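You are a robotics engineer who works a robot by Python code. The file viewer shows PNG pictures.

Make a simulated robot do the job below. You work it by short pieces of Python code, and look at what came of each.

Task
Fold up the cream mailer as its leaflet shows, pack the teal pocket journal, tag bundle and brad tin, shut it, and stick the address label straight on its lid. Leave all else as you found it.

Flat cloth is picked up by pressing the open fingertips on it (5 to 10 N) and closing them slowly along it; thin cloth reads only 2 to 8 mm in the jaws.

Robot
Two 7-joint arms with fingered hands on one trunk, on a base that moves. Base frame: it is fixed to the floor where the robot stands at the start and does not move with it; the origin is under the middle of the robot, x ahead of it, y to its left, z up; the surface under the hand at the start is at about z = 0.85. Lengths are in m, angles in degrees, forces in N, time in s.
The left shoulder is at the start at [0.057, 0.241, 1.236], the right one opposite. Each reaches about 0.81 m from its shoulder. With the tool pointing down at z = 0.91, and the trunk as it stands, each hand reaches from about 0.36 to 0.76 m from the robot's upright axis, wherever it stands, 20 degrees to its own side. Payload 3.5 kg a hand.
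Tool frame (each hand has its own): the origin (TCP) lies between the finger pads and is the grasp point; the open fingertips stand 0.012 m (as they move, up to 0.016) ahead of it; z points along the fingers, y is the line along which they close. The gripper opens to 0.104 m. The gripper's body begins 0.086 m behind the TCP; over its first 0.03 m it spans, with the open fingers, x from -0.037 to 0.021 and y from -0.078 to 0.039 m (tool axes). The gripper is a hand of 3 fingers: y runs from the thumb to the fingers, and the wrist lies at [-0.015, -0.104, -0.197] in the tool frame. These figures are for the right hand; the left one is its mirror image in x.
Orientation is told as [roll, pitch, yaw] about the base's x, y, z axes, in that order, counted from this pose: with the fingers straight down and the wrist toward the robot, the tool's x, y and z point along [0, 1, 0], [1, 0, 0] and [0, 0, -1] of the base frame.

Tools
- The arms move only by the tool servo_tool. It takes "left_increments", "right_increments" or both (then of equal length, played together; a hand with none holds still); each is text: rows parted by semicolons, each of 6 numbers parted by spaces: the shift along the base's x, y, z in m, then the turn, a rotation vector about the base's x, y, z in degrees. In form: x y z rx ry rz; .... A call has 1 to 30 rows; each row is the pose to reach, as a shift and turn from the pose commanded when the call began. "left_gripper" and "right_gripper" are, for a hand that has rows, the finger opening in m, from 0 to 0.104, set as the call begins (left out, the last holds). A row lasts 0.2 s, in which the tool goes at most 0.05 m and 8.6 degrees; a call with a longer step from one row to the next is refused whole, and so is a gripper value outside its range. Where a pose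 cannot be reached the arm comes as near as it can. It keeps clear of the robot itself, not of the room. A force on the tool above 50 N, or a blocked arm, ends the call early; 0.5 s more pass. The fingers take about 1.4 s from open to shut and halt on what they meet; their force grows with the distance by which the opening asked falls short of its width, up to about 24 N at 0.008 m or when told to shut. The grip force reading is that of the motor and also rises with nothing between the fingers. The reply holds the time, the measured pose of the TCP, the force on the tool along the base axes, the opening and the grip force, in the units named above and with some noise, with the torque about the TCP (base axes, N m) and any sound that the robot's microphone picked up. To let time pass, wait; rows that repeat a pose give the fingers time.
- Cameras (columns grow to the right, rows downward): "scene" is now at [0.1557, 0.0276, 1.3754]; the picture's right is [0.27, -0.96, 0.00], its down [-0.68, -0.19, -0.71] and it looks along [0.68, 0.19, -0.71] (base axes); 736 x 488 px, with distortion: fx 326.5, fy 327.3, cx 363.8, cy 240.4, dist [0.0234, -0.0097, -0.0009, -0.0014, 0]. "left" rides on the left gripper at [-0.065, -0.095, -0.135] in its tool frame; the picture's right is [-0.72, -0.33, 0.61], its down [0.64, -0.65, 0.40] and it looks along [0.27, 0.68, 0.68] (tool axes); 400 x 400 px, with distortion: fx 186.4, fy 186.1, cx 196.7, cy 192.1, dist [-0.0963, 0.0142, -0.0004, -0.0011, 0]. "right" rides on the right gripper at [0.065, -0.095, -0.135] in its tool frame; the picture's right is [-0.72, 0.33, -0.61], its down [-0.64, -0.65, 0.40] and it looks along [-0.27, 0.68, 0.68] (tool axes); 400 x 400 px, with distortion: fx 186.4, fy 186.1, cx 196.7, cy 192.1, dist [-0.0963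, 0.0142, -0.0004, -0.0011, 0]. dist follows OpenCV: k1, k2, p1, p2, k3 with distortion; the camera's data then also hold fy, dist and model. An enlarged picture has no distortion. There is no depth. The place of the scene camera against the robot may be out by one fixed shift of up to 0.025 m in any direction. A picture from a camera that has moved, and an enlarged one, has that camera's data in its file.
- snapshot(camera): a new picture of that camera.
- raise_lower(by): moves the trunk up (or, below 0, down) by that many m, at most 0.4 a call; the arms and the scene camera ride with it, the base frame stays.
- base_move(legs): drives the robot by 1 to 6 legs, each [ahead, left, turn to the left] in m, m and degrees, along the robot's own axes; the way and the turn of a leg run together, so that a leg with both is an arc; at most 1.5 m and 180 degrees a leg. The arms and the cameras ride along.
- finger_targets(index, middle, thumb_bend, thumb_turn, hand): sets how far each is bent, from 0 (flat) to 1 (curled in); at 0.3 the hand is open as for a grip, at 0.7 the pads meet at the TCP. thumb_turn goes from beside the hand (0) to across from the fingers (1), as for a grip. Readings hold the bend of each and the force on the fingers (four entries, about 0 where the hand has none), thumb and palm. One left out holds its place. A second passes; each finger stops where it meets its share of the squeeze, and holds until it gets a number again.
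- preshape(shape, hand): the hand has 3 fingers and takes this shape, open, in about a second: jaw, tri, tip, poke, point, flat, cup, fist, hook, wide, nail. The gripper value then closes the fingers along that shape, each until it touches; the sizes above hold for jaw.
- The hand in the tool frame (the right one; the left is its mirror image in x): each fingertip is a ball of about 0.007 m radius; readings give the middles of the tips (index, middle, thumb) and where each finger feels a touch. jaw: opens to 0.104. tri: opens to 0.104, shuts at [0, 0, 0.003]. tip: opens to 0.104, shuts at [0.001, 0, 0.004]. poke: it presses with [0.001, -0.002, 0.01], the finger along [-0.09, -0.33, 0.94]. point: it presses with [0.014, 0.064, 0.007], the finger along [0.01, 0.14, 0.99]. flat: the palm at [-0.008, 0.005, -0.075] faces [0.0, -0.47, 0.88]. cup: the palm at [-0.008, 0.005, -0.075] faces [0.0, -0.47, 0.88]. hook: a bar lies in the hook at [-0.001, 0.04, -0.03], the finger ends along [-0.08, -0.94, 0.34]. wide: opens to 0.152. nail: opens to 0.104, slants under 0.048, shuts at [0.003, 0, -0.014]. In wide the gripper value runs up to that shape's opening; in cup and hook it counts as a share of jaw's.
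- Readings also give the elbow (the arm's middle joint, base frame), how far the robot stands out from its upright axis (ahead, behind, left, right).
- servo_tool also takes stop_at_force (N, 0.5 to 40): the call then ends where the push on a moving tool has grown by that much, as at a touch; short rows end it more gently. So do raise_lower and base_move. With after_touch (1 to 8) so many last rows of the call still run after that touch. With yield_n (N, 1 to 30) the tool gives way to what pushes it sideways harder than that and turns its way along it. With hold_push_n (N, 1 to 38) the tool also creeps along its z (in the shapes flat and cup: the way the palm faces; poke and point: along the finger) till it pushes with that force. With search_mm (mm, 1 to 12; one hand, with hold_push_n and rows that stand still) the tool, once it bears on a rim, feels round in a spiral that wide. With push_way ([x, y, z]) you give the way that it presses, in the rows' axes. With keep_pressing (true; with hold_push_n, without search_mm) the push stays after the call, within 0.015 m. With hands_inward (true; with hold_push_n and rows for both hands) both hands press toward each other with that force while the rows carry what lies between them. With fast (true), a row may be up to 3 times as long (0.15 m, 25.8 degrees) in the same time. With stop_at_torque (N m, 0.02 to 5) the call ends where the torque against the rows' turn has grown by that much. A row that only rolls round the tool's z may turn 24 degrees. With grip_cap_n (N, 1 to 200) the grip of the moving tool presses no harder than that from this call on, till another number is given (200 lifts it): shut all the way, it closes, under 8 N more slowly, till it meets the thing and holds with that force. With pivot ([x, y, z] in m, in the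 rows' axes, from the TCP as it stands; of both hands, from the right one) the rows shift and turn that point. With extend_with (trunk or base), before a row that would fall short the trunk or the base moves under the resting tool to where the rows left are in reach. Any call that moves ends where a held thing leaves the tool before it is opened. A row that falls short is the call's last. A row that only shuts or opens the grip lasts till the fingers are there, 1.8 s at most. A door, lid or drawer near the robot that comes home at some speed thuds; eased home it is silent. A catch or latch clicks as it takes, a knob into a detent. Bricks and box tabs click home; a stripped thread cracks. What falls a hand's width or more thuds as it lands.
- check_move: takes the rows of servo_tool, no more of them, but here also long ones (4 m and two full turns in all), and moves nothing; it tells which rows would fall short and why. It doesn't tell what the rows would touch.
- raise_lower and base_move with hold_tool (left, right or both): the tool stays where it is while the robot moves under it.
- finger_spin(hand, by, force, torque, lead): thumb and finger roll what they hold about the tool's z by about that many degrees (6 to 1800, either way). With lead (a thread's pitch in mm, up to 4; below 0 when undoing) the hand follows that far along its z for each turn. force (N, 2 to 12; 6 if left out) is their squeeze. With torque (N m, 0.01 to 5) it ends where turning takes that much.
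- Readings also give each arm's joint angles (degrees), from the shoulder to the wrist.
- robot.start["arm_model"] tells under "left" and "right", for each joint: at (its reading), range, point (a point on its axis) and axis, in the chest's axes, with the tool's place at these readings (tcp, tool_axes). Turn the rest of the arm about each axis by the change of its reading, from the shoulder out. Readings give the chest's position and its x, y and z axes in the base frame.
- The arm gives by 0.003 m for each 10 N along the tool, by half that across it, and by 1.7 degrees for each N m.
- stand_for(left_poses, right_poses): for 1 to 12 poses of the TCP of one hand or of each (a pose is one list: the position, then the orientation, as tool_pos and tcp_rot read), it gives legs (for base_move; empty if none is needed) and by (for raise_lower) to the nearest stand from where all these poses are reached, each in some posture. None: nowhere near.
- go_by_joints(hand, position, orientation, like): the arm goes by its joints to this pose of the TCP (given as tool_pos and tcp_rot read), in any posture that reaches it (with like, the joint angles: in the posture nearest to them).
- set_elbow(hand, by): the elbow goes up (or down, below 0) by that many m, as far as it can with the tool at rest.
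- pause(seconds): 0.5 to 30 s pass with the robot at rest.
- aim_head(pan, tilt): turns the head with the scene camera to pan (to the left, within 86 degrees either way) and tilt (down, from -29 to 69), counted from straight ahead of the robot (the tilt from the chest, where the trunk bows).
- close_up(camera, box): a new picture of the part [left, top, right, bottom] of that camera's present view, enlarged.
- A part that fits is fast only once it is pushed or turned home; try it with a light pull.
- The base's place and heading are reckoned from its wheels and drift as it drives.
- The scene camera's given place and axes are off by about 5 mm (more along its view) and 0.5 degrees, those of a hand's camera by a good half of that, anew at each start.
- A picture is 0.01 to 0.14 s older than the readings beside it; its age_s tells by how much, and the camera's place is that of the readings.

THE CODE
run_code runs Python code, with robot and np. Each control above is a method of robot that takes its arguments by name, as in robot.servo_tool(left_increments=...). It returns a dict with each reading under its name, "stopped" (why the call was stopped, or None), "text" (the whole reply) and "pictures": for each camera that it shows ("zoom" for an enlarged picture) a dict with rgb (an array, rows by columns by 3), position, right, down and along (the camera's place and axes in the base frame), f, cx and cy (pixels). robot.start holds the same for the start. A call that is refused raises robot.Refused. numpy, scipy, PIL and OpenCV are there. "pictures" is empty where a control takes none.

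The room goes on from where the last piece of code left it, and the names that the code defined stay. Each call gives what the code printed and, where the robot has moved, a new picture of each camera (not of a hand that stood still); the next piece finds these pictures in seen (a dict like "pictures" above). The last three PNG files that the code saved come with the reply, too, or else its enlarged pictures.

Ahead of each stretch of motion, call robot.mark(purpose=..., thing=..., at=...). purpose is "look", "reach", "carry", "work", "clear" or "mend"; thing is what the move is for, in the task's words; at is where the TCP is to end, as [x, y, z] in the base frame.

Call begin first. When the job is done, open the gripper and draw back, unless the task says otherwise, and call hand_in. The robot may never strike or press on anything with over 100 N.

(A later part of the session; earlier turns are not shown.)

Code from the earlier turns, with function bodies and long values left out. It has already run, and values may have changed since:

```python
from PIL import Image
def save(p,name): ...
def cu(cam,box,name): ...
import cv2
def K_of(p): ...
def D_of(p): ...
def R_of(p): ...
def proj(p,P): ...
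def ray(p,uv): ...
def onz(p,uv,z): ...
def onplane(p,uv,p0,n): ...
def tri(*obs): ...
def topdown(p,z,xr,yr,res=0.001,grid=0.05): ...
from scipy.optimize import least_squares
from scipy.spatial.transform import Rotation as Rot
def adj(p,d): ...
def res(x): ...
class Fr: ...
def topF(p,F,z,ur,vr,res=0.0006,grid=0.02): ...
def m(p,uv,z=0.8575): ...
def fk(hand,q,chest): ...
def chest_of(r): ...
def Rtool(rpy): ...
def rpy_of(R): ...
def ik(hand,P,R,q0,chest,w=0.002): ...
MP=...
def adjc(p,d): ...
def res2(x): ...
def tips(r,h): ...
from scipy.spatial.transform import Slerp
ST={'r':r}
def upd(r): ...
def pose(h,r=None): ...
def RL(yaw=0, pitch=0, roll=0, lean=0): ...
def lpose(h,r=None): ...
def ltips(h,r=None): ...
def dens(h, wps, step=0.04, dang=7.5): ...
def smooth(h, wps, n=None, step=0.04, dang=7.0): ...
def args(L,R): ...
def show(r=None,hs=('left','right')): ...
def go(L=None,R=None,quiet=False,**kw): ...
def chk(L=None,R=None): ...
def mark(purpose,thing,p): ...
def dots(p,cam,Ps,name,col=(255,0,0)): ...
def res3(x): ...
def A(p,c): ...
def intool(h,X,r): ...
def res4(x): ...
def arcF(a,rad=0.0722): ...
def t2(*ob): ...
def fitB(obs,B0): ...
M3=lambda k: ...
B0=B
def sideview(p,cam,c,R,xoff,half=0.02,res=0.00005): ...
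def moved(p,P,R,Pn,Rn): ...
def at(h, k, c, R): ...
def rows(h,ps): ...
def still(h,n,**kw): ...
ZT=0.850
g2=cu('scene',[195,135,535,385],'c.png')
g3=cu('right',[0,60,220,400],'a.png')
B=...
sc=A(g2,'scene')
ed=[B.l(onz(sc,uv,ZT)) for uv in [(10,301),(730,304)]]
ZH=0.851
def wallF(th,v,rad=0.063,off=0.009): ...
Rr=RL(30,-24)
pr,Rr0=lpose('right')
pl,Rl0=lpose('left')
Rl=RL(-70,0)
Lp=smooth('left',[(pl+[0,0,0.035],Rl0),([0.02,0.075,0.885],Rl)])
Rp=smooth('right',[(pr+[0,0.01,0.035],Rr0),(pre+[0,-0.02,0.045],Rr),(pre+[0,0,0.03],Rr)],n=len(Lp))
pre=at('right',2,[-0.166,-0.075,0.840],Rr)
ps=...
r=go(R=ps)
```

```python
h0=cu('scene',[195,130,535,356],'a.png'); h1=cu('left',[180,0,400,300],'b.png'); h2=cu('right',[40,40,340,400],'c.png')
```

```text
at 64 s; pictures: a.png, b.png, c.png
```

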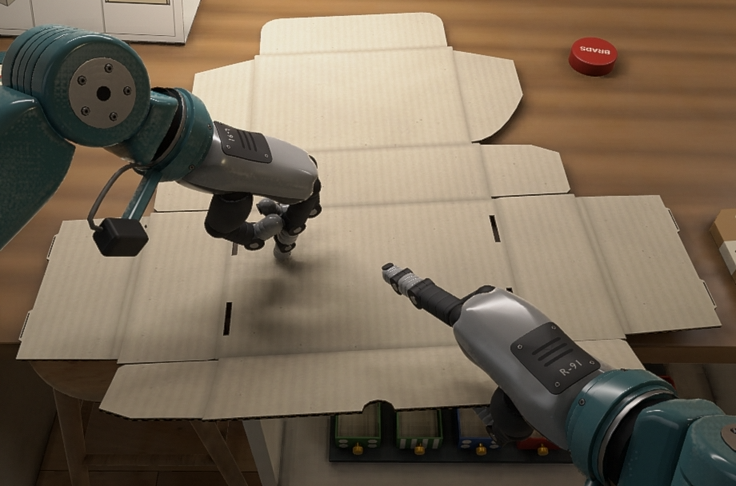

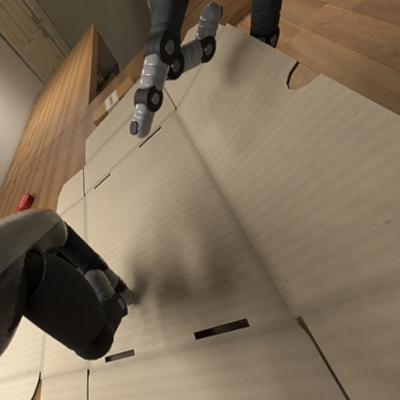

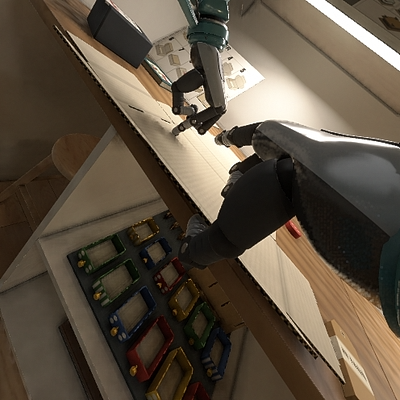

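```python
TH=0.002
# panel: parent, hinge point (u,v), hinge axis so that + folds up, outline
def mir(pts): return [(u,-v) for u,v in pts]
PAN={'base':(None,None,None,[(-.079,-.1205),(-.079,.1205),(.079,.1205),(.079,-.1205)]),
'front':('base',(-.079,0),(0,1,0),[(-.079,.1175),(-.1508,.1175),(-.1508,.011),(-.140,0),(-.1508,-.011),(-.1508,-.1175),(-.079,-.1175)]),
'back':('base',(.079,0),(0,-1,0),[(.079,.1175),(.152,.1175),(.152,-.1175),(.079,-.1175)]),
'lid':('back',(.152,0),(0,-1,0),[(.152,.110),(.305,.110),(.305,-.110),(.152,-.110)]),
'tuck':('lid',(.305,0),(0,-1,0),[(.305,.1045),(.353,.1045),(.365,.099),(.371,.087),(.371,-.087),(.365,-.099),(.353,-.1045),(.305,-.1045)])}
for sname,sg in (('L',1),('R',-1)):
    f=(lambda p:p) if sg==1 else mir
    PAN['eF'+sname]=('front',(0,.1175*sg),(sg,0,0),f([(-.082,.1175),(-.082,.188),(-.085,.1912),(-.133,.1912),(-.145,.167),(-.148,.1175)]))
    PAN['eB'+sname]=('back',(0,.1175*sg),(sg,0,0),f([(.082,.1175),(.082,.188),(.085,.1912),(.133,.1912),(.145,.167),(.148,.1175)]))
    PAN['side'+sname]=('base',(0,.1205*sg),(sg,0,0),f([(-.08,.1205),(-.08,.1935),(.08,.1935),(.08,.1205)]))
    PAN['spine'+sname]=('side'+sname,(0,.1935*sg),(sg,0,0),f([(-.076,.1935),(-.076,.2005),(.076,.2005),(.076,.1935)]))
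    PAN['in'+sname]=('spine'+sname,(0,.2005*sg),(sg,0,0),f([(-.076,.2005),(-.0728,.2703),(.0728,.2703),(.076,.2005)]))
    PAN['dust'+sname]=('lid',(0,.110*sg),(sg,0,0),f([(.153,.110),(.157,.122),(.168,.137),(.19,.155),(.218,.1728),(.276,.1728),(.298,.110)]))
def frames(s):
    # s: dict of angles + 'pose' (u,v,z of top face,rx,ry,rz) in the frame B
    x=s['pose']; out={'base':(Rot.from_euler('xyz',x[3:],degrees=True).as_matrix(),np.array(x[:3],float))}
    for k,(par,hp,ax,_) in PAN.items():
        if par is None: continue
        Rp,tp=out[par]; h=np.array([hp[0],hp[1],-TH/2]); Rk=Rot.from_rotvec(np.array(ax,float)*np.radians(s.get(k,0))).as_matrix()
        out[k]=(Rp@Rk,Rp@(h-Rk@h)+tp)
    return out
def mpt(fr,k,u,v,w=0): R,t=fr[k]; return R@np.array([u,v,w])+t
PTS={'Lif':('inL',-.0728,.2703),'Lib':('inL',.0728,.2703),'Rif':('inR',-.0728,-.2703),'Rib':('inR',.0728,-.2703),
'Lsf':('sideL',-.08,.1935),'Lsb':('sideL',.08,.1935),'Rsf':('sideR',-.08,-.1935),'Rsb':('sideR',.08,-.1935),
'LSb':('base',.0415,.1139),'LSf':('base',-.0415,.1139),'RSb':('base',.0415,-.1139),'RSf':('base',-.0415,-.1139),
'cFL':('base',-.0805,.1178),'cFR':('base',-.0805,-.1178),'cBL':('base',.0805,.1178),'cBR':('base',.0805,-.1178),
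'nL':('front',-.1508,.011),'nR':('front',-.1508,-.011),'fL':('front',-.1508,.1175),'fR':('front',-.1508,-.1175),
'eL1':('eFL',-.145,.167),'eL2':('eFL',-.133,.1912),'eL3':('eFL',-.085,.1912),'eR1':('eFR',-.145,-.167),'eR2':('eFR',-.133,-.1912),'eR3':('eFR',-.085,-.1912),
'bL1':('eBL',.145,.167),'bL2':('eBL',.133,.1912),'bL3':('eBL',.085,.1912),'bR1':('eBR',.145,-.167),'bR2':('eBR',.133,-.1912),'bR3':('eBR',.085,-.1912),
'kL':('back',.151,.1175),'kR':('back',.151,-.1175),
'Ld1':('dustL',.276,.1728),'Ld2':('dustL',.218,.1728),'Rd1':('dustR',.276,-.1728),'Rd2':('dustR',.218,-.1728),'lTL':('lid',.305,.110),'lTR':('lid',.305,-.110),
'tL':('tuck',.371,.087),'tR':('tuck',.371,-.087)}
def fitM(s0,free,obs,pose_free=(0,1,5),verbose=True):
    def mk_(x):
        s=dict(s0); s['pose']=np.array(s0['pose'],float); s['pose'][list(pose_free)]=x[:len(pose_free)]
        for k,a in zip(free,x[len(pose_free):]): s[k]=a
        return s
    x0=np.r_[np.array(s0['pose'],float)[list(pose_free)],[s0.get(k,0) for k in free]]
    sc_=np.r_[[0.01 if i<3 else 10 for i in pose_free],[30]*len(free)]
    def f(x):
        fr=frames(mk_(x))
        return np.r_[np.concatenate([proj(A(p,c),B.w(mpt(fr,*(PTS[k] if isinstance(k,str) else k))))[0]-uv for p,c,d in obs for k,uv in d.items()]),0.3*(x-x0)/sc_]
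    so=least_squares(f,x0,loss='soft_l1',x_scale=sc_); s=mk_(so.x)
    if verbose: print('pose',s['pose'],{k:round(float(s[k]),1) for k in free},'res',np.round(so.fun[:-len(x0)],0))
    return s
def overlay(p,c,s,name,gain=1.0):
    im=np.clip(np.asarray(p['rgb'])*gain,0,255).astype('uint8').copy(); fr=frames(s); q=A(p,c)
    for k,(_,_,_,ol) in PAN.items():
        pts=[]
        for a,b in zip(ol,ol[1:]+ol[:1]):
            for t in np.linspace(0,1,5)[:-1]: pts.append(mpt(fr,k,*(np.array(a)*(1-t)+np.array(b)*t)))
        uv=proj(q,B.w(np.array(pts)))
        if np.abs(uv).max()<5000: cv2.polylines(im,[np.round(uv*16).astype('int32')],True,(255,0,255),1,cv2.LINE_AA,4)
    Image.fromarray(im).save(name)
M={'pose':np.array([0,0,0.8525,0,0,0.0]),'front':30}
M=fitM(M,['front','back','lid','sideL','sideR'],[(h0,'scene',{'Lif':(16,358),'Lib':(62,220),'Rif':(721,325),'Rib':(659,196),'LSf':(227.5,318.5),'RSb':(495,228.5),'fL':(202,418),'nL':(364,406),'eL2':(99,405),'Rd1':(514,60),'Ld1':(195,72),'lTL':(254,54),'bR2':(559,152),'cFL':(218,359)}),(h1,'left',{'LSf':(221.5,328.5),'LSb':(120,356),'RSf':(150,137),'RSb':(102,181),'nR':(298,63),'nL':(323,73),'fR':(228,23)})],pose_free=range(6))
overlay(h0,'scene',M,'a.png'); overlay(h1,'left',M,'b.png')
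```

```text
pose [ 0.0032 -0.0022  0.8622 -1.1538  4.422   1.4576] {'front': 24.3, 'back': 8.3, 'lid': -5.2, 'sideL': 1.5, 'sideR': 1.2} res [ 2. -0.  2. -1. -2.  0. -1. -1.  1. -1. -1.  1.  2. -2. -1.  3.  2.  1. -1.  0.  0.  0.  1. -0. -0. -0.  1.  0.  0.  3. -1.  2.  1.  1.  1.  0.  1.
 -3.  0. -0. -1. -0.]
at 64 s; pictures: a.png, b.png
```

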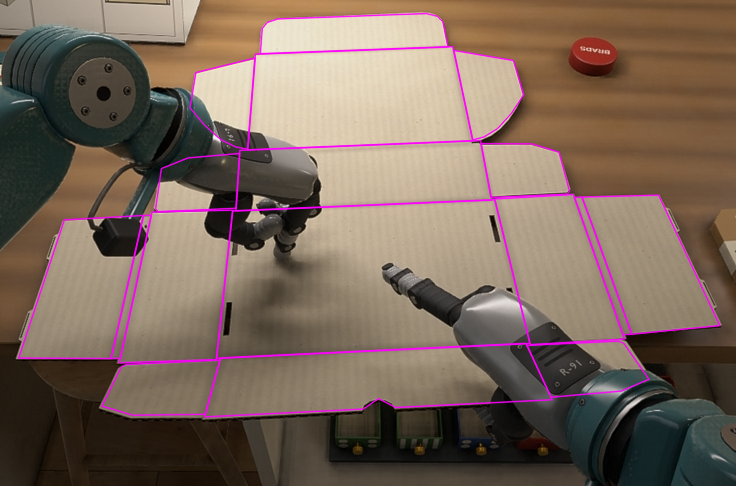

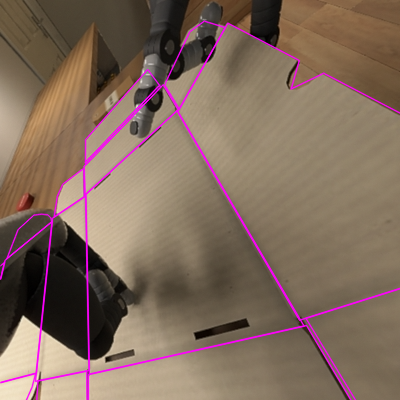

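```python
r=still('left',6,hold_push_n=22,push_way=[0,0,-1],keep_pressing=True); show(); print(ltips('left')[0],ltips('right')[2])
ST['comp']=True
du=0.003
def wf(t,v=-0.077): return wallF(t,v)+[du,0,0]
r=go(R=[(at('right',2,wf(t),Rr),Rr) for t in (56,64,72,80,87,92,92,92)]); show(); print(ltips('left')[0],ltips('right')[2])
h0=cu('scene',[195,130,535,356],'a.png'); h1=cu('left',[180,0,400,300],'b.png')
```

```text
t 66.2 stopped None []
  left [0.0236 0.0718 0.8651] rpy [  0.5  -0.7 -70. ] F [ 1.5 -0.9 18. ] w 0.0 ff [17.7, 0.1, 0.0, 0.0, 0.0, 0.0] q [ 46.  19. -41.  82.  59. -70. -34.]
t 66.2 stopped None []
  left [0.0236 0.0718 0.8651] rpy [  0.5  -0.7 -70. ] F [ 1.5 -0.9 18. ] w 0.0 ff [17.7, 0.1, 0.0, 0.0, 0.0, 0.0] q [ 46.  19. -41.  82.  59. -70. -34.]
  right [-0.1011 -0.0617  0.8904] rpy [  0.2 -24.6  29.8] F [-0.4 -1.1 -4.7] w 0.0945 ff [0.1, 0.0, 0.1, 0.0, 4.6, 0.0] q [ 36.  47. -75. 131. -13. -54.  65.]
[0.0229 0.0689 0.862 ] [-0.1299 -0.0766  0.891 ]
t 68.3 stopped None []
  right [-0.0541 -0.0623  0.911 ] rpy [  0.  -23.7  29.8] F [-3.8 -0.4 -2.5] w 0.0944 ff [0.0, 0.0, 0.0, 0.1, 3.7, 0.0] q [ 44.  45. -73. 126.  -1. -53.  61.]
t 68.3 stopped None []
  left [0.027  0.0703 0.8618] rpy [  0.7  -1.  -69.8] F [ 6.7 -5.7 20. ] w 0.0 ff [20.5, 0.0, 0.0, 0.2, 0.1, 0.1] q [ 45.  18. -41.  81.  59. -69. -35.]
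  right [-0.0541 -0.0623  0.911 ] rpy [  0.  -23.7  29.8] F [-3.8 -0.4 -2.5] w 0.0944 ff [0.0, 0.0, 0.0, 0.1, 3.7, 0.0] q [ 44.  45. -73. 126.  -1. -53.  61.]
[0.0231 0.0724 0.8613] [-0.0835 -0.0764  0.9121]
at 68 s; pictures: scene, right, left, a.png, b.png
```

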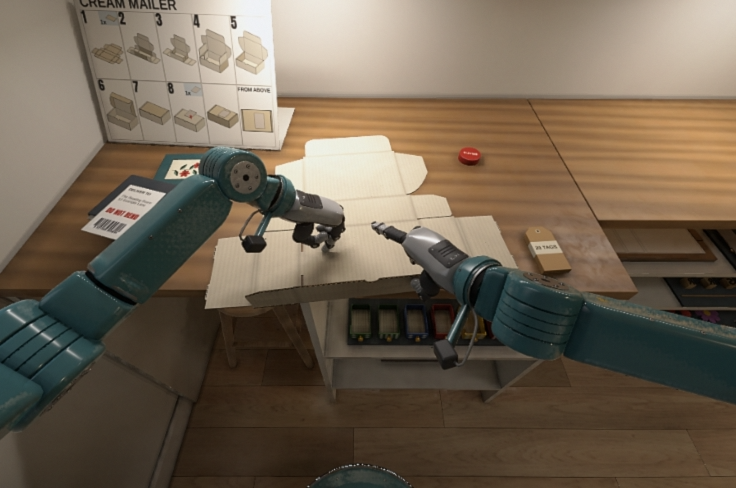

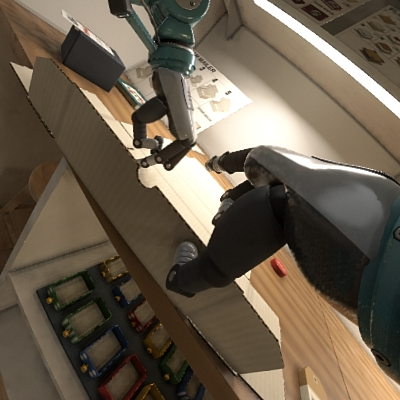

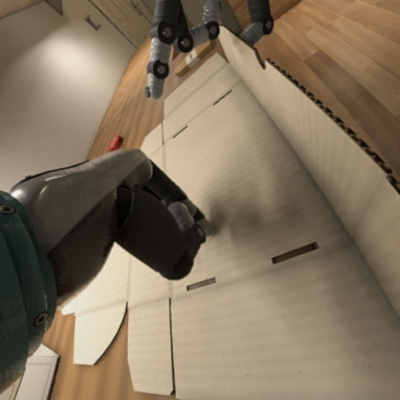

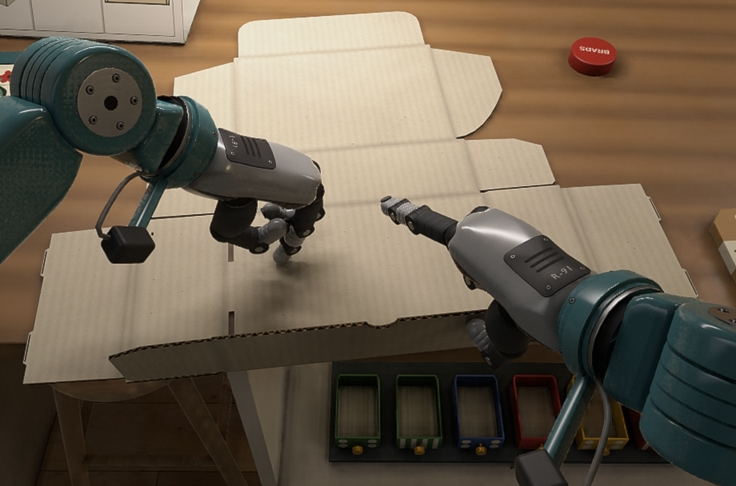

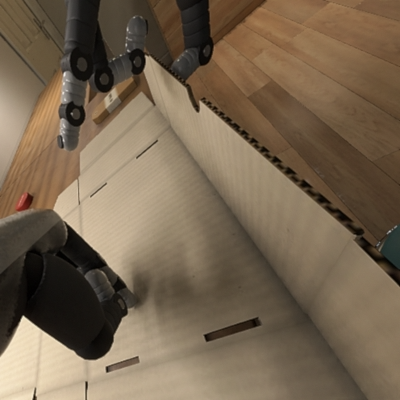

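```python
M=fitM(dict(M,pose=np.array([0.01,0,0.8525,0,0,6.0]),front=75,back=1,lid=0,sideL=1,sideR=1),['front'],[(h0,'scene',{'Lif':(23,383),'Lib':(52,234),'Rib':(640,184),'Rd1':(489,57),'Ld1':(175,77),'lTL':(235,58),'bR2':(541,145),'eL2':(108,358),'nL':(365,323),'nR':(398,320)}),(h1,'left',{'LSf':(232,329),'LSb':(122.5,364.5),'RSf':(147,149),'RSb':(99,189),'nL':(200,101),'fL':(356,238)})],pose_free=range(6))
overlay(h0,'scene',M,'a.png')
mark('mend','cream mailer',at('right',2,[-0.115,-0.05,0.905],Rr))
p,R=lpose('right')
r=go(R=[(p+np.array(d),R) for d in ([-0.006,0,-0.001],[-0.014,0,-0.003],[-0.024,0,-0.005],[-0.034,0,-0.006],[-0.04,0,-0.006])]); show()
h0=cu('scene',[195,130,535,356],'b.png'); h1=cu('left',[180,0,400,300],'c.png')
```

```text
pose [ 0.0073 -0.0002  0.8519 -0.2502  0.1708  5.4523] {'front': 80.6} res [ 1. -1.  1. -0. -1. -0.  1. -1.  0.  1. -1. -1. -1.  2.  2. -1.  0. -1. -2. -1.  1.  1.  1. -0.  0. -0. -0.  1.  1. -0.  0. -0.]
t 70.4 stopped None []
  right [-0.0937 -0.0632  0.9025] rpy [ -0.2 -23.6  29.7] F [ 0.2 -0.4 -0.1] w 0.091 ff [0.1, 0.0, 0.0, 0.1, 0.0, 0.0] q [ 39.  47. -75. 132.  -8. -56.  63.]
t 70.4 stopped None []
  left [0.0256 0.069  0.8589] rpy [  0.4  -0.5 -69.8] F [ 3.7 -4.9 21.9] w 0.0 ff [21.6, 0.1, 0.1, 0.0, 0.0, 0.0] q [ 46.  18. -42.  81.  59. -69. -35.]
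  right [-0.0937 -0.0632  0.9025] rpy [ -0.2 -23.6  29.7] F [ 0.2 -0.4 -0.1] w 0.091 ff [0.1, 0.0, 0.0, 0.1, 0.0, 0.0] q [ 39.  47. -75. 132.  -8. -56.  63.]
at 70 s; pictures: scene, right, left, a.png, b.png, c.png
```

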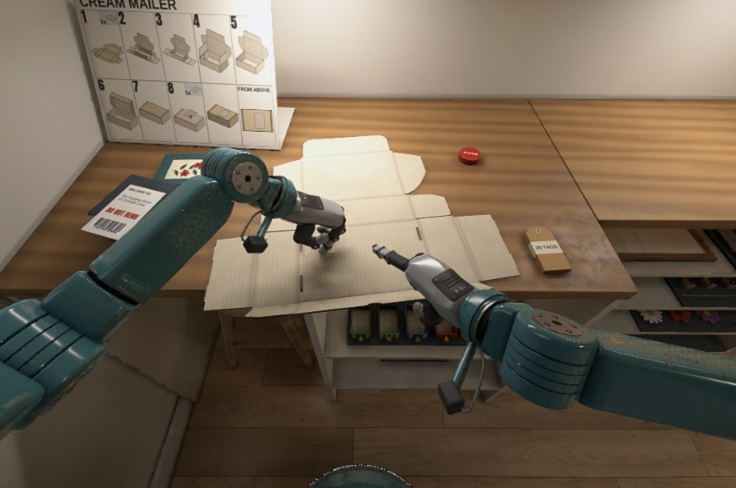

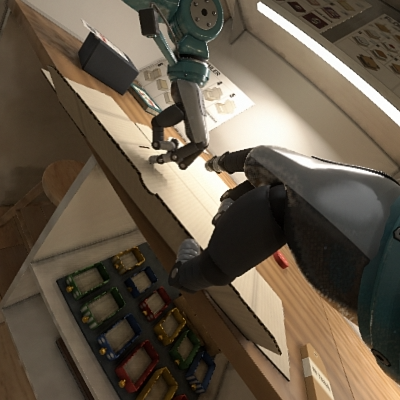

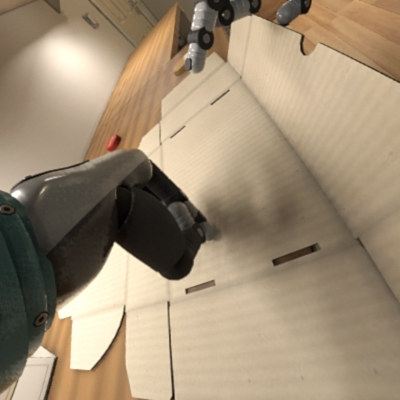

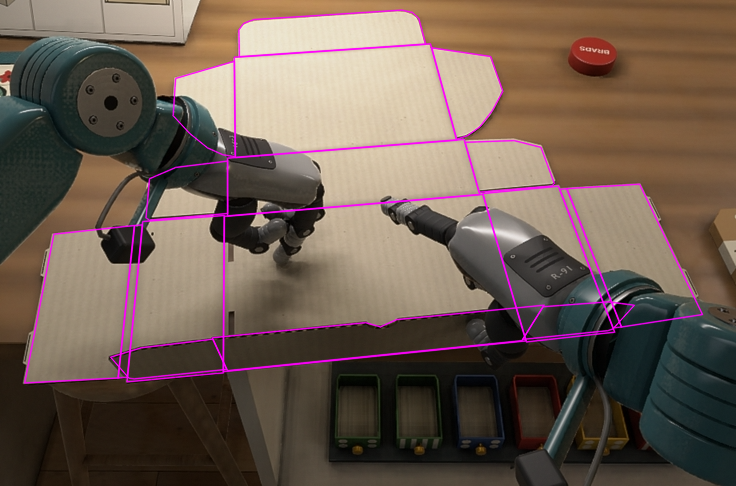

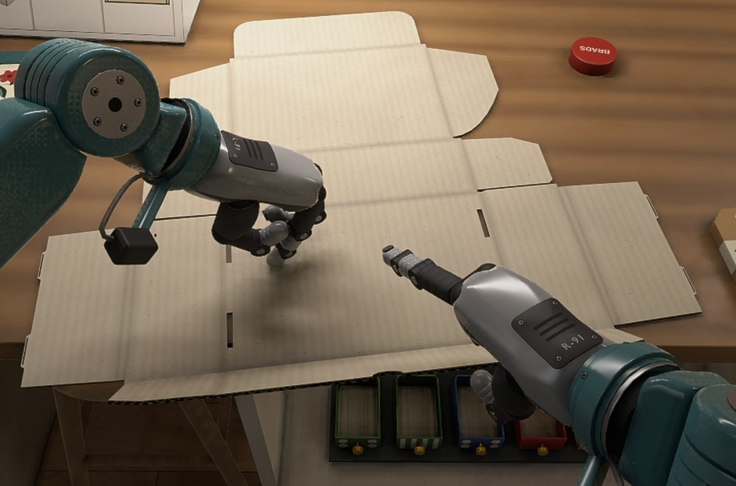

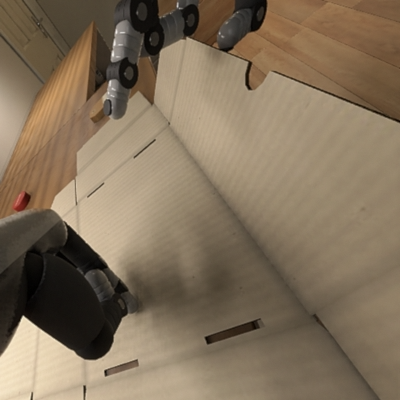

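```python
M=fitM(dict(M,front=55,pose=np.array([0.007,0,0.852,0,0,6.0])),['front'],[(h0,'scene',{'Lif':(21,387),'Lib':(49,236),'Rib':(637,181),'Rif':(702,312),'Rd1':(485,55),'Ld1':(171,78),'lTL':(231,59),'bR2':(538,143),'eL2':(108,400),'LSf':(229.5,330.5),'RSb':(484,223)}),(h1,'left',{'LSf':(233.5,331),'LSb':(121,367.5),'RSf':(144,148.5),'RSb':(95.5,189),'nL':(269,71),'nR':(250,62),'fR':(188,38)})])
overlay(h0,'scene',M,'a.png'); print(ST['r']['left_fingertips'],ltips('left'))
```

```text
pose [ 0.0068 -0.0002  0.852   0.      0.      6.2498] {'front': 51.3} res [ 3. -0.  2.  0. -0.  1. -1. -1.  2. -0.  0.  0. -1. -2.  0.  2.  4. -0.  3. -0. -0.  1.  3.  1.  3.  0.  2.  1.  1.  1.  2.  1. -0.  2. -1.  0.]
[[-0.003, -0.0113, -0.0034], [0.0093, -0.0039, -0.0471], [-0.0062, -0.0031, -0.0404]] [[0.0189 0.0786 0.8622]
 [0.0326 0.0761 0.906 ]
 [0.0184 0.07   0.8992]]
at 70 s; pictures: a.png
```

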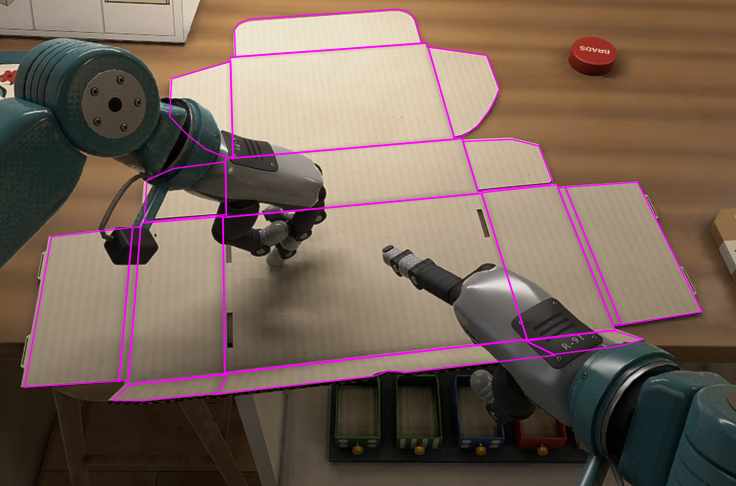

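```python
def chain(a,b,ra,rb,n=3): return [(*(np.array(a)*(1-t)+np.array(b)*t),ra*(1-t)+rb*t) for t in np.linspace(0,1,n)]
BODY=[(0,0.018,-0.09,.022),(-0.002,0,-0.105,.026),(-0.005,-0.025,-0.122,.027),(-0.01,-0.05,-0.138,.03),(-0.015,-0.0715,-0.153,.038),(-0.015,-0.104,-0.197,.052),(0.068,-0.103,-0.143,.023),(0.035,-0.095,-0.15,.012)]
def finger(x,pip,dip,tip): 
    return chain((x,0.03,-0.079),(x,*pip),.011,.0095)+chain((x,*pip),(tip[0],*dip),.0095,.0088,2)[1:]+chain((tip[0],*dip),tip,.0088,.0075,3)[1:]
def thumb(base,ip,tip): return [(*base,.019)]+chain(base,ip,.017,.009,4)[1:]+chain(ip,tip,.009,.0075,3)[1:]
MIDC=finger(-0.011,(0.02,-0.038),(0.003,-0.033),(-0.0095,-0.0044,-0.047))
SH={'flat':finger(0.011,(0.062,-0.052),(0.079,-0.036),(0.0115,0.094,-0.022))+finger(-0.011,(0.068,-0.05),(0.088,-0.034),(-0.0105,0.106,-0.02))+thumb((0.022,-0.02,-0.095),(0.04,0.035,-0.058),(0.042,0.055,-0.046)),
'poke':finger(0.006,(0.026,-0.036),(0.014,-0.012),(0.001,0.002,0.003))+MIDC+thumb((0.004,-0.036,-0.085),(0.008,-0.025,-0.04),(0.01,0.0,-0.039)),
'hook':finger(0.008,(0.02,-0.038),(0.003,-0.033),(0.005,-0.005,-0.055))+MIDC+thumb((0.003,-0.042,-0.08),(0.001,-0.0483,-0.0231),(0.0016,-0.026,-0.015))}
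def jawsh(w):
    y=w/2+0.0075
    return finger(0.008,(0.03+0.55*(y-0.007)+0.002,-0.038),(y+0.005,-0.013),(0.006,y,0.003))+finger(-0.011,(0.03+0.55*(y-0.007)+0.002,-0.038),(y+0.005,-0.013),(-0.011,y,0.004))+thumb((0.002,-0.03-0.25*y,-0.082),(0,-y-0.006,-0.021),(0,-y,0.003))
def spheres(h,sh,p,R,elbow=None):
    S=np.array((SH[sh] if isinstance(sh,str) else sh)+BODY)
    if h=='left': S[:,0]*=-1
    C=p+S[:,:3]@R.T; rad=S[:,3]
    if elbow is not None:
        w=C[-3]; ex=np.array([w+(elbow-w)*t for t in (0.2,0.4,0.6,0.8,1)]); C=np.vstack([C,ex]); rad=np.r_[rad,[0.045]*5]
    return C,rad
def pdist(fr,k,C):
    R,t=fr[k]; L=(C-t)@R; ol=np.array(PAN[k][3],'float32')*1000
    d=np.array([max(0,-cv2.pointPolygonTest(ol,(float(a*1000),float(b*1000)),True))/1000 for a,b in L[:,:2]])
    return np.hypot(d,L[:,2]+TH/2)-TH/2
def clear(h,sh,p,R,s,elbow=None,lim=0.008):
    C,rad=spheres(h,sh,p,R,elbow); fr=frames(s); out={}
    for k in PAN:
        d=pdist(fr,k,C)-rad; i=int(np.argmin(d))
        if d[i]<lim: out[k]=(round(d[i]*1000),i)
    zt=C[:,2]-rad-ZT; i=int(np.argmin(zt))
    if zt[i]<lim: out['table']=(round(zt[i]*1000),i)
    return out
def hh(a,b):
    (C1,r1_),(C2,r2_)=a,b; d=np.linalg.norm(C1[:,None]-C2[None],axis=2)-r1_[:,None]-r2_[None]; i=np.unravel_index(np.argmin(d),d.shape); return round(d[i]*1000),tuple(int(x) for x in i)
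def ikl(h,p,R,q0=None,shift=(0,0,0)):
    c=chest_of(ST['r']); c=(c[0]+B.R@np.array(shift,float),c[1])
    q,e,ea=ik(h,B.w(p),B.R@R,np.array(ST['r'][h+'_joint angles']) if q0 is None else q0,c)
    return q,e,ea,B.l(fk(h,q,c)[2][3])
# box frame := the base as it lies now
def rebase():
    global B,M
    x=M['pose']; o=B.w([x[0],x[1],0]); B=Fr(o,B.a+x[5]); M['pose']=np.array([0,0,x[2],x[3],x[4],0.0])
EDGE=[B.w(e) for e in ed]; rebase(); print([B.l(e) for e in EDGE],B.a, B.l([*ST['r']['robot x, y, heading'][:2],0]))
print({k:len(v) for k,v in SH.items()})
TIN=B0.w([0.1714,-0.2477,0.86]); TAGS=B0.w([-0.104,-0.3395,0.86]); print(B.l(TIN),B.l(TAGS))
for shift in [(0,0,0),(0.06,0,0),(0.06,0,-0.08),(0.1,0,0)]:
  for yaw in (50,65):
    R=RL(yaw,-13); p=np.array([0.235,-0.15,0.86])-R@np.array([-0.0105,0.106,-0.02])
    q,e,ea,el=ikl('right',p,R,shift=shift); print(shift,yaw,np.round(q),round(e,4),round(ea,1))
```

```text
[array([-0.0261,  0.3197,  0.85  ]), array([-0.1083, -0.313 ,  0.85  ])] 30.929369776161717 [-0.4973  0.0687  0.    ]
{'flat': 18, 'poke': 18, 'hook': 18}
[ 0.2597 -0.2828  0.86  ] [-0.0254 -0.3377  0.86  ]
(0, 0, 0) 50 [ 70.  13. -76.  11. 133. -46. -91.] 0.0258 6.6
(0, 0, 0) 65 [  74.   14. -100.   11.  -23.   50.   77.] 0.0539 14.5
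(0.06, 0, 0) 50 [ 59.  17. -34.  26.  90. -57. -82.] 0.0 0.0
(0.06, 0, 0) 65 [  70.   16.  -70.   11.  127.  -60. -102.] 0.0254 7.4
(0.06, 0, -0.08) 50 [ 63.  31. -54.  51. 100. -54. -61.] 0.0 0.0
(0.06, 0, -0.08) 65 [ 78.  17. -79.  11. 134. -68. -96.] 0.0116 3.6
(0.1, 0, 0) 50 [ 52.  32. -50.  53. 100. -48. -68.] 0.0 0.0
(0.1, 0, 0) 65 [  70.   18.  -85.   11.  143.  -64. -104.] 0.0085 2.6
at 70 s; pictures: none, as the robot has not moved
```

```python
def Ry(a): return Rot.from_euler('y',a,degrees=True).as_matrix()
def Rz(a): return Rot.from_euler('z',a,degrees=True).as_matrix()
def Rx(a): return Rot.from_euler('x',a,degrees=True).as_matrix()
def Rflip(inc):
    i=np.radians(inc); z=np.array([0,np.cos(i),-np.sin(i)]); y=np.array([0,-np.sin(i),-np.cos(i)]); return np.array([np.cross(y,z),y,z]).T
HB=np.array([0.079,0,0.851])
def backpose(th,psi,inc=33,u=0.205,v=-0.135,rot=None):
    R=Ry(-(th if rot is None else rot))@Rz(psi)@Rflip(inc)
    p=HB+Ry(-th)@(np.array([u,v,0.851])-HB); return p,R
qn=np.array(ST['r']['right_joint angles'])
for shift in [(0,0,0),(0.07,-0.01,0)]:
  for psi in (-20,-40,-55):
    print('shift',shift,'psi',psi)
    for seed in ([60,30,-60,60,60,-50,150],[60,30,-60,60,-60,50,-100],[50,20,-30,60,0,-40,120]):
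        q=np.array(seed,float); out=[]
        for th in (0,30,60,90,120):
            p,R=backpose(th,psi); q,e,ea,el=ikl('right',p,R,q,shift); out.append((th,np.round(q).astype(int).tolist(),round(e*1000),round(ea)))
        print('  ',out)
```

```text
shift (0, 0, 0) psi -20
   [(0, [76, 2, -73, 11, 88, -57, 108], 41, 10), (30, [67, 20, -64, 49, 72, -43, 116], 0, 0), (60, [37, 25, -34, 81, 39, -28, 116], 0, 0), (90, [25, 27, -37, 82, 40, 14, 102], 0, 0), (120, [27, 19, -42, 53, 23, 64, 107], 0, 0)]
   [(0, [77, 2, -83, 11, -82, 56, -72], 41, 10), (30, [74, 22, -83, 49, -94, 36, -62], 0, 0), (60, [36, 22, -30, 81, -140, 29, -69], 0, 0), (90, [31, 33, -50, 82, -114, -20, -95], 0, 0), (120, [43, 26, -84, 53, -117, -76, -87], 0, 0)]
   [(0, [73, 0, -37, 11, 53, -61, 106], 41, 10), (30, [58, 12, -33, 49, 49, -55, 108], 0, 0), (60, [33, 16, -21, 81, 40, -34, 101], 0, 0), (90, [16, 6, -5, 82, 110, -22, 7], 0, 0), (120, [22, -7, 19, 53, 131, -70, -42], 0, 0)]
shift (0, 0, 0) psi -40
   [(0, [75, 0, -66, 11, 78, -55, 128], 26, 6), (30, [51, 14, -34, 60, 40, -50, 137], 0, 0), (60, [27, 9, -15, 82, 34, -28, 115], 0, 0), (90, [17, -5, 4, 75, 119, -30, 6], 0, 0), (120, [31, -9, 28, 33, 130, -84, -33], 0, 0)]
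   [(0, [76, 1, -77, 11, -91, 54, -52], 26, 6), (30, [70, 25, -81, 60, -118, 32, -21], 0, 0), (60, [26, 6, -11, 82, -145, 30, -70], 0, 0), (90, [32, 29, -54, 75, -115, -32, -76], 0, 0), (120, [43, 14, -83, 33, -118, -87, -61], 0, 0)]
   [(0, [72, -2, -32, 11, 45, -58, 126], 26, 6), (30, [47, 5, -16, 60, 29, -56, 127], 0, 0), (60, [27, 8, -13, 82, 34, -29, 113], 0, 0), (90, [17, -5, 4, 75, 119, -30, 6], 0, 0), (120, [31, -9, 28, 33, 130, -84, -33], 0, 0)]
shift (0, 0, 0) psi -55
   [(0, [76, -1, -80, 11, 87, -52, 146], 18, 4), (30, [46, 10, -30, 65, 27, -50, 156], 0, 0), (60, [24, 1, -9, 82, 27, -24, 126], 0, 0), (90, [26, 20, -42, 71, 49, 32, 123], 0, 0), (120, [40, 0, -40, 12, 22, 91, 144], 2, 1)]
   [(0, [75, -1, -70, 11, -103, 53, -34], 18, 4), (30, [66, 25, -76, 65, -137, 35, 7], 0, 0), (60, [23, -3, -4, 82, -149, 27, -65], 0, 0), (90, [31, 24, -54, 71, -116, -38, -64], 0, 0), (120, [43, 1, -68, 12, -130, -93, -39], 2, 1)]
   [(0, [72, -5, -19, 11, 28, -57, 142], 18, 4), (30, [42, -3, -7, 65, 16, -55, 139], 0, 0), (60, [24, 0, -9, 82, 28, -25, 124], 0, 0), (90, [26, 20, -42, 71, 49, 32, 123], 0, 0), (120, [40, 0, -40, 12, 23, 91, 144], 2, 1)]
shift (0.07, -0.01, 0) psi -20
   [(0, [75, 3, -69, 11, 86, -66, 105], 4, 1), (30, [50, 28, -47, 78, 51, -55, 129], 0, 0), (60, [21, 24, -24, 100, 30, -35, 117], 0, 0), (90, [9, 27, -27, 98, 33, 9, 101], 0, 0), (120, [12, 22, -34, 72, 18, 59, 104], 0, 0)]
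   [(0, [76, 3, -77, 11, -86, 65, -75], 4, 1), (30, [70, 36, -82, 78, -116, 38, -35], 0, 0), (60, [20, 21, -20, 100, -148, 37, -68], 0, 0), (90, [13, 34, -37, 98, -115, -15, -105], 0, 0), (120, [34, 35, -79, 72, -120, -75, -97], 0, 0)]
   [(0, [72, 0, -30, 11, 48, -70, 103], 4, 1), (30, [40, 13, -21, 78, 37, -68, 114], 0, 0), (60, [18, 15, -14, 100, 34, -41, 103], 0, 0), (90, [3, 6, -4, 98, 103, -22, 13], 0, 0), (120, [6, -8, 14, 72, 136, -67, -40], 0, 0)]
shift (0.07, -0.01, 0) psi -40
   [(0, [67, 14, -62, 43, 68, -65, 144], 0, 0), (30, [38, 20, -32, 85, 33, -58, 147], 0, 0), (60, [13, 8, -11, 100, 28, -33, 118], 0, 0), (90, [10, 25, -32, 92, 42, 21, 109], 0, 0), (120, [19, 20, -45, 60, 28, 72, 117], 0, 0)]
   [(0, [74, 16, -84, 43, -93, 58, -34], 0, 0), (30, [65, 36, -80, 85, -137, 38, 0], 0, 0), (60, [12, 1, -5, 100, -149, 36, -73], 0, 0), (90, [16, 31, -43, 92, -118, -28, -84], 0, 0), (120, [34, 27, -78, 60, -122, -83, -75], 0, 0)]
   [(0, [57, 3, -20, 43, 31, -78, 133], 0, 0), (30, [31, 4, -10, 85, 22, -66, 129], 0, 0), (60, [13, 7, -10, 100, 29, -34, 115], 0, 0), (90, [3, -4, 1, 92, 118, -28, 9], 0, 0), (120, [12, -10, 16, 60, 139, -76, -28], 0, 0)]
shift (0.07, -0.01, 0) psi -55
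   [(0, [54, 6, -31, 53, 34, -76, 157], 0, 0), (30, [27, -3, -7, 88, 12, -64, 141], 0, 0), (60, [10, 0, -8, 99, 23, -29, 127], 0, 0), (90, [3, -9, 3, 88, 128, -30, 9], 0, 0), (120, [15, -12, 18, 52, 142, -82, -19], 0, 0)]
   [(0, [74, 18, -86, 53, -102, 55, -8], 0, 0), (30, [60, 35, -76, 88, -151, 43, 23], 0, 0), (60, [10, -6, -2, 99, -152, 31, -65], 0, 0), (90, [17, 28, -46, 88, -117, -36, -73], 0, 0), (120, [33, 20, -76, 52, -124, -88, -59], 0, 0)]
   [(0, [50, -4, -7, 53, 13, -81, 146], 0, 0), (30, [27, -3, -6, 88, 12, -64, 141], 0, 0), (60, [10, 0, -8, 99, 23, -29, 127], 0, 0), (90, [3, -9, 3, 88, 128, -30, 9], 0, 0), (120, [15, -12, 18, 52, 142, -82, -19], 0, 0)]
at 70 s; pictures: none, as the robot has not moved
```

```python
SHF=(0.07,-0.0085,0)
ql=np.array(ST['r']['left_joint angles'])
tipP=np.array([-0.001,0.002,0.003])
for yaw,pit,roll in [(-30,-20,0),(-45,-20,0),(-60,-20,0),(-60,-20,-15),(-60,-20,15),(-80,-20,20),(-45,-28,0),(-45,-25,12)]:
    R=RL(yaw,pit,roll); p=np.array([-0.01,-0.04,0.860])-R@tipP
    q,e,ea,el=ikl('left',p,R,ql,SHF)
    p2=np.array([-0.074,0.08,0.857])-R@tipP; q2,e2_,_,_=ikl('left',p2,R,ql,SHF)
    print(yaw,pit,roll,np.round(q),round(e*1000),np.round(p+R@np.array([0.015,-0.104,-0.197]),3),clear('left','poke',p,R,dict(M,back=116,lid=8),el),'| corner',round(e2_*1000),clear('left','poke',p2,R,M))
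def bp(th):
    psi=np.interp(th,[0,30,90,120],[-33,-28,-5,0]); inc=np.interp(th,[0,30,90,120],[36,33,18,12]); rot=np.interp(th,[0,60,120],[0,55,95])
    R=Ry(-rot)@Rz(psi)@Rflip(inc)
    c=HB+Ry(-th)@np.array([0.131,-0.135,-0.009]); return c,R
q=np.array([60,14,-50,45,60,-65,135.])
W=0.05; ft=np.array([-0.0025,W/2+0.0075,0.0035])
for th in (8,20,40,60,80,100,116,124):
    c,R=bp(th); p=c-R@ft; q,e,ea,el=ikl('right',p,R,q,SHF)
    print(th,np.round(q),round(e*1000),np.round(p+R@np.array([-0.015,-0.104,-0.197]),3),np.round(el,2),clear('right',jawsh(W),p,R,dict(M,back=th-2,lid=3),el))
```

```text
-30 -20 0 [ 17.   8. -54. 111. -19. -63.  37.] 0 [-0.148  0.058  1.012] {'base': (1, 5), 'table': (3, 5)} | corner 0 {'base': (-2, 5), 'front': (-13, 14), 'eFL': (1, 13), 'table': (0, 5)}
-45 -20 0 [ 18.  12. -49. 111.   2. -54.  18.] 0 [-0.117  0.09   1.012] {'base': (1, 5), 'table': (3, 5)} | corner 0 {'base': (-2, 5), 'front': (-9, 15), 'eFL': (-5, 13), 'table': (0, 5)}
-60 -20 0 [ 23.  16. -47. 108.  25. -49.  -1.] 0 [-0.08   0.114  1.012] {'base': (1, 5), 'lid': (-1, 23), 'tuck': (0, 23), 'dustL': (-1, 23), 'table': (3, 5)} | corner 0 {'base': (-2, 5), 'front': (-3, 15), 'eFL': (-1, 15), 'table': (0, 5)}
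-60 -20 -15 [ 25.  16. -41. 100.  51. -50. -14.] 0 [-0.034  0.136  1.001] {'base': (1, 5), 'lid': (-20, 23), 'tuck': (0, 23), 'dustL': (-33, 23), 'table': (3, 5)} | corner 0 {'base': (-2, 5), 'front': (-1, 5), 'eFL': (5, 15), 'table': (0, 5)}
-60 -20 15 [ 16.  11. -48. 111.   0. -52.   0.] 0 [-0.125  0.087  1.009] {'base': (1, 5), 'table': (3, 5)} | corner 0 {'base': (-2, 5), 'front': (-12, 14), 'eFL': (-10, 13), 'table': (0, 5)}
-80 -20 20 [ 20.  16. -47. 109.  26. -46. -26.] 0 [-0.091  0.114  1.005] {'base': (1, 5), 'table': (3, 5)} | corner 0 {'base': (-2, 5), 'front': (-7, 15), 'eFL': (-6, 14), 'table': (0, 5)}
-45 -28 0 [  7.   8. -41. 111.   1. -42.   7.] 0 [-0.131  0.104  0.987] {'base': (1, 5), 'table': (3, 5)} | corner 0 {'base': (-2, 5), 'front': (-10, 14), 'eFL': (-14, 13), 'table': (0, 5)}
-45 -25 12 [ 12.   8. -51. 111. -21. -52.  22.] 0 [-0.156  0.069  0.996] {'base': (1, 5), 'table': (3, 5)} | corner 0 {'base': (-2, 5), 'front': (-9, 16), 'eFL': (-3, 13), 'table': (0, 5)}
8 [ 62.  10. -39.  48.  48. -74. 133.] 0 [ 0.126 -0.201  1.079] [-0.15 -0.25  1.08] {'dustR': (-8, 9), 'table': (2, 11)}
20 [ 49.  11. -26.  70.  37. -75. 130.] 0 [ 0.082 -0.207  1.084] [-0.19 -0.26  1.03] {'dustR': (-8, 9)}
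40 [ 33.  12. -16.  91.  34. -66. 117.] 0 [ 0.011 -0.224  1.072] [-0.25 -0.26  0.98] {'dustR': (-7, 9)}
60 [ 21.  19. -14. 102.  45. -49.  98.] 0 [-0.046 -0.249  1.042] [-0.31 -0.29  0.96] {'dustR': (-6, 9)}
80 [ 13.  27. -14. 107.  64. -35.  75.] 0 [-0.086 -0.271  1.02 ] [-0.36 -0.32  0.97] {'dustR': (-6, 9)}
100 [  5.  29. -11. 108.  92. -30.  35.] 0 [-0.123 -0.289  0.987] [-0.4  -0.33  0.97] {'dustR': (-5, 9)}
116 [ -2.  20.  -1. 105. 106. -41.   5.] 0 [-0.147 -0.3    0.951] [-0.43 -0.28  0.95] {'dustR': (-5, 9)}
124 [ -4.  14.   5. 104. 105. -49.  -0.] 0 [-0.16  -0.303  0.937] [-0.44 -0.26  0.94] {'dustR': (-5, 9)}
at 70 s; pictures: none, as the robot has not moved
```

```python
ST['comp']=False
pl,Rl0=lpose('left'); pr,Rr0=lpose('right')
Rc=RL(-72,-12,-14); pc=np.array([-0.069,0.095,0.878])-Rc@tipP
print(clear('left','poke',pc+[-0.004,0,-0.021],Rc,M))
c,Rs=bp(0); ps=np.array([0.186,-0.188,0.895])-Rs@ft-np.array(SHF)
mid=Slerp([0,1],Rot.from_matrix([Rr0,Rs]))
print(np.degrees(Rot.from_matrix(Rs@Rr0.T).magnitude()))
Rp=smooth('right',[(pr+[-0.005,-0.005,0.05],Rr0),([0.0,-0.17,0.985],mid(0.5).as_matrix()),(ps,Rs)],dang=8)
Lp=smooth('left',[(pl+[0,0,0.035],Rl0),(pc+[0,0,0.012],Rc)],n=10)
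print(len(Rp)); chk(Lp,Rp)
q=qn.copy()
for p,R in Rp[::2]:
    q,e,ea,el=ikl('right',p,R,q); print(np.round(q),round(e*1000),clear('right',SH['hook']+SH['flat'][:6],p,R,M,el))
```

```text
{'base': (-2, 5), 'front': (0, 5), 'table': (0, 5)}
154.07008794121586
22
every row is in reach
left fingertips at the last pose, as now bent (base frame): [[0.398, 0.085, 0.88], [0.414, 0.103, 0.921], [0.403, 0.09, 0.919]]
right fingertips at the last pose, as now bent (base frame): [[0.73, -0.105, 0.866], [0.707, -0.087, 0.956], [0.72, -0.048, 0.954]]
[ 41.  49. -71. 138.  -1. -60.  60.] 0 {}
[ 43.  49. -65. 137.   7. -67.  69.] 0 {}
[ 46.  49. -62. 134.  15. -71.  79.] 0 {}
[ 52.  49. -62. 129.  24. -74.  91.] 0 {}
[ 59.  50. -64. 123.  34. -75. 101.] 0 {}
[ 66.  50. -67. 116.  44. -76. 110.] 0 {}
[ 68.  46. -68. 106.  50. -77. 119.] 0 {}
[ 69.  40. -66.  95.  56. -78. 126.] 0 {}
[ 69.  35. -64.  82.  61. -79. 131.] 0 {}
[ 70.  28. -61.  68.  65. -80. 135.] 0 {}
[ 71.  22. -58.  54.  69. -79. 137.] 0 {'table': (6, 23)}
at 70 s; pictures: scene
```

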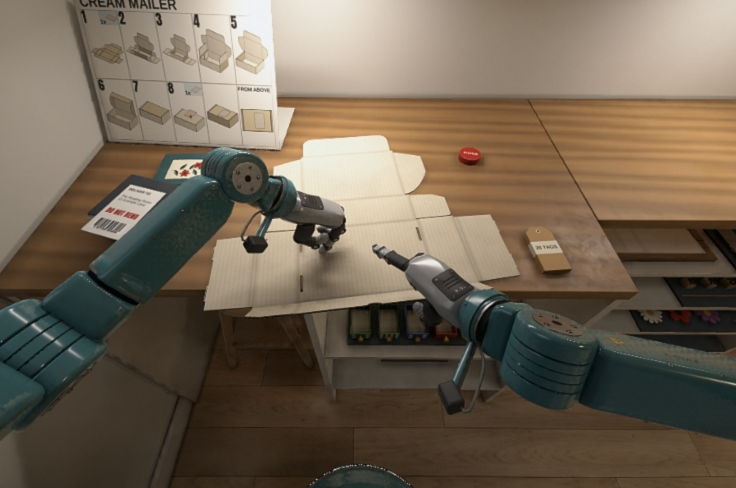

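```python
mark('reach','cream mailer',ps+np.array(SHF))
Lp=smooth('left',[(pl+[0,0,0.04],Rl0),(pc+[0,0,0.016],Rc)],n=8)
go(Lp,Rp[:8])
upd(robot.preshape(shape='jaw',hand='right'))
go(R=Rp[8:],right_gripper=0.05)
r=upd(robot.base_move(legs=[[0.07,0,0]],hold_tool='left')); show(); print(ltips('left')[0],ltips('right'),r['robot x, y, heading'])
h0=cu('scene',[195,150,565,395],'b.png')
```

```text
t 73.2 stopped None []
  left [-0.0707  0.1039  0.8819] rpy [-14.2 -11.6 -71.8] F [ 0.6 -0.8 -0.1] w 0.0 ff [0.0, 0.0, 0.0, 0.0, 0.0, 0.1] q [ 28.  30. -31. 103.  74. -69. -29.]
  right [-0.0347 -0.135   0.9737] rpy [ 26.   -1.4 -23.9] F [-0.3  0.1  0.2] w 0.091 ff [0.0, 0.0, 0.1, 0.0, 0.1, 0.0] q [ 47.  47. -53. 127.  27. -77.  90.]
t 77.4 stopped None []
  right [ 0.1275 -0.1672  0.9258] rpy [  -0.8   53.8 -123.5] F [-0.6  0.1  0.4] w 0.0497 ff [0.1, 0.0, 0.0, 0.0, 0.1, 0.1] q [ 64.  13. -32.  50.  47. -90. 132.]
t 79.5 stopped None []
  left [-0.0711  0.1019  0.8813] rpy [-14.3 -11.5 -71.9] F [-1.1  0.2  0.1] w 0.0 ff [0.0, 0.0, 0.0, 0.0, 0.0, 0.0] q [ 17.  36. -30. 118.  70. -66. -23.]
  right [ 0.1945 -0.1775  0.925 ] rpy [  -0.6   53.6 -123.5] F [-0.4  0.1  0.5] w 0.0497 ff [0.1, 0.0, 0.0, 0.0, 0.0, 0.0] q [ 64.  13. -32.  50.  47. -90. 132.]
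[-0.0742  0.1004  0.8793] [[ 0.191  -0.1937  0.8965]
 [ 0.1762 -0.1844  0.8972]
 [ 0.2058 -0.1593  0.9498]] [0.1295, -0.1422, 23.6]
at 80 s; pictures: scene, right, left, b.png
```

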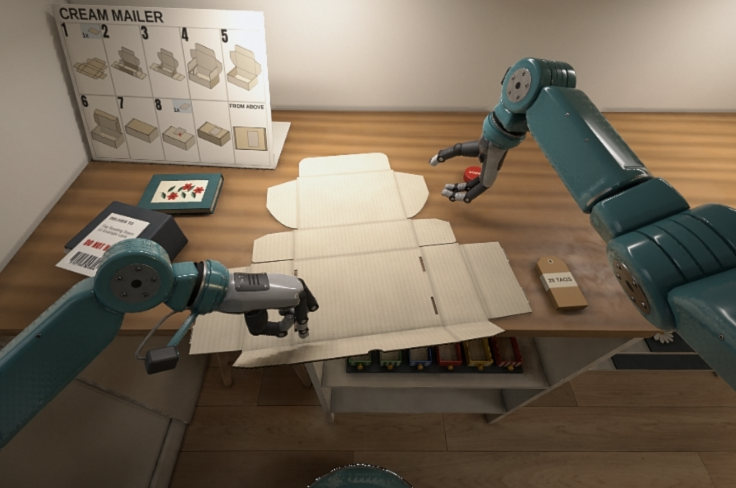

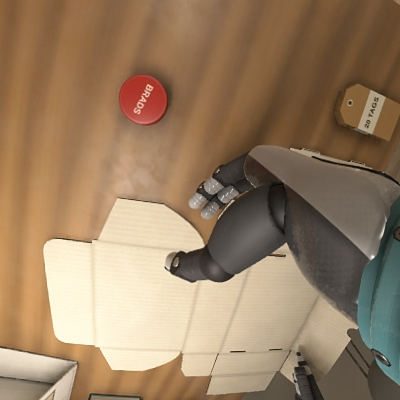

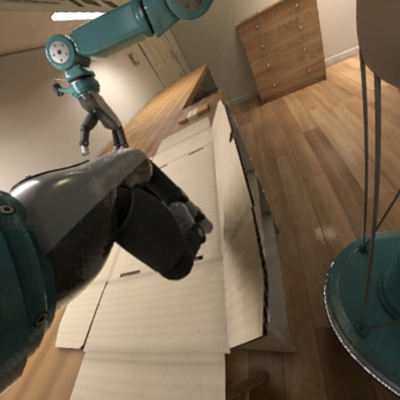

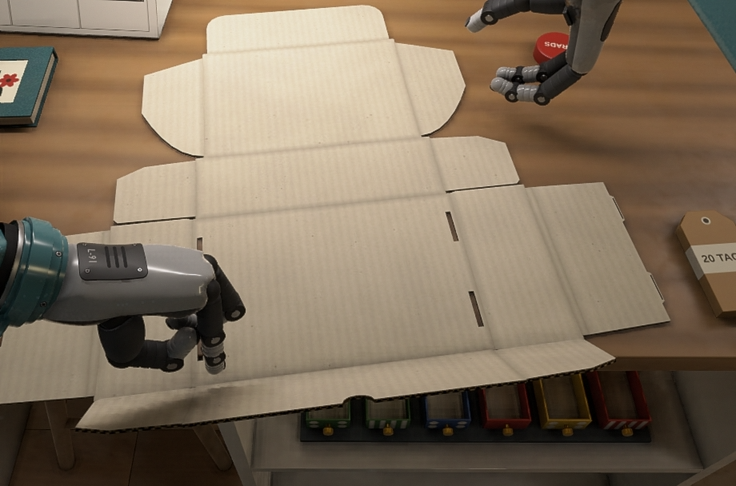

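```python
h1=cu('right',[30,170,270,400],'a.png')
M=fitM(M,['front'],[(h0,'scene',{'Rib':(603,182),'Rif':(669,320),'Rd1':(452,51),'Ld1':(145,76),'lTL':(203,55),'bR2':(503,141),'bL2':(117,179),'eL2':(75,428),'eR2':(615,358),'RSf':(476,308.5),'RSb':(452,226),'nL':(344,398),'Rsb':(524,185)})])
overlay(h1,'right',M,'a.png')
sc=A(h0,'scene'); rebase(); EDGE=[onz(sc,uv,ZT) for uv in [(640,357),(735,357)]]+[onz(A(seen['scene'],'scene'),uv,ZT) for uv in [(5,331),(100,331),(170,331),(600,333),(660,333)]]; print(B.l(np.array(EDGE)))
show(); print(ltips('left')[0])
```

```text
pose [0.0001 0.0001 0.852  0.     0.     0.0078] {'front': 51.4} res [-1.  0.  0. -0.  1. -1. -1. -0. -1. -2.  1.  3.  2.  2.  4. -1. -1. -1. -0.  1. -0.  1. -0.  3. -1. -0.]
[[-0.0989 -0.235   0.85  ]
 [-0.1088 -0.3115  0.85  ]
 [ 0.004   0.5601  0.85  ]
 [-0.0148  0.4169  0.85  ]
 [-0.0291  0.3106  0.85  ]
 [-0.1205 -0.3642  0.85  ]
 [-0.1328 -0.4593  0.85  ]]
t 79.5 stopped None []
  left [-0.0712  0.1018  0.8813] rpy [-14.3 -11.5 -71.9] F [-1.1  0.2  0.1] w 0.0 ff [0.0, 0.0, 0.0, 0.0, 0.0, 0.0] q [ 17.  36. -30. 118.  70. -66. -23.]
  right [ 0.1944 -0.1777  0.925 ] rpy [  -0.6   53.6 -123.5] F [-0.4  0.1  0.5] w 0.0497 ff [0.1, 0.0, 0.0, 0.0, 0.0, 0.0] q [ 64.  13. -32.  50.  47. -90. 132.]
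[-0.0743  0.1003  0.8793]
at 80 s; pictures: a.png
```

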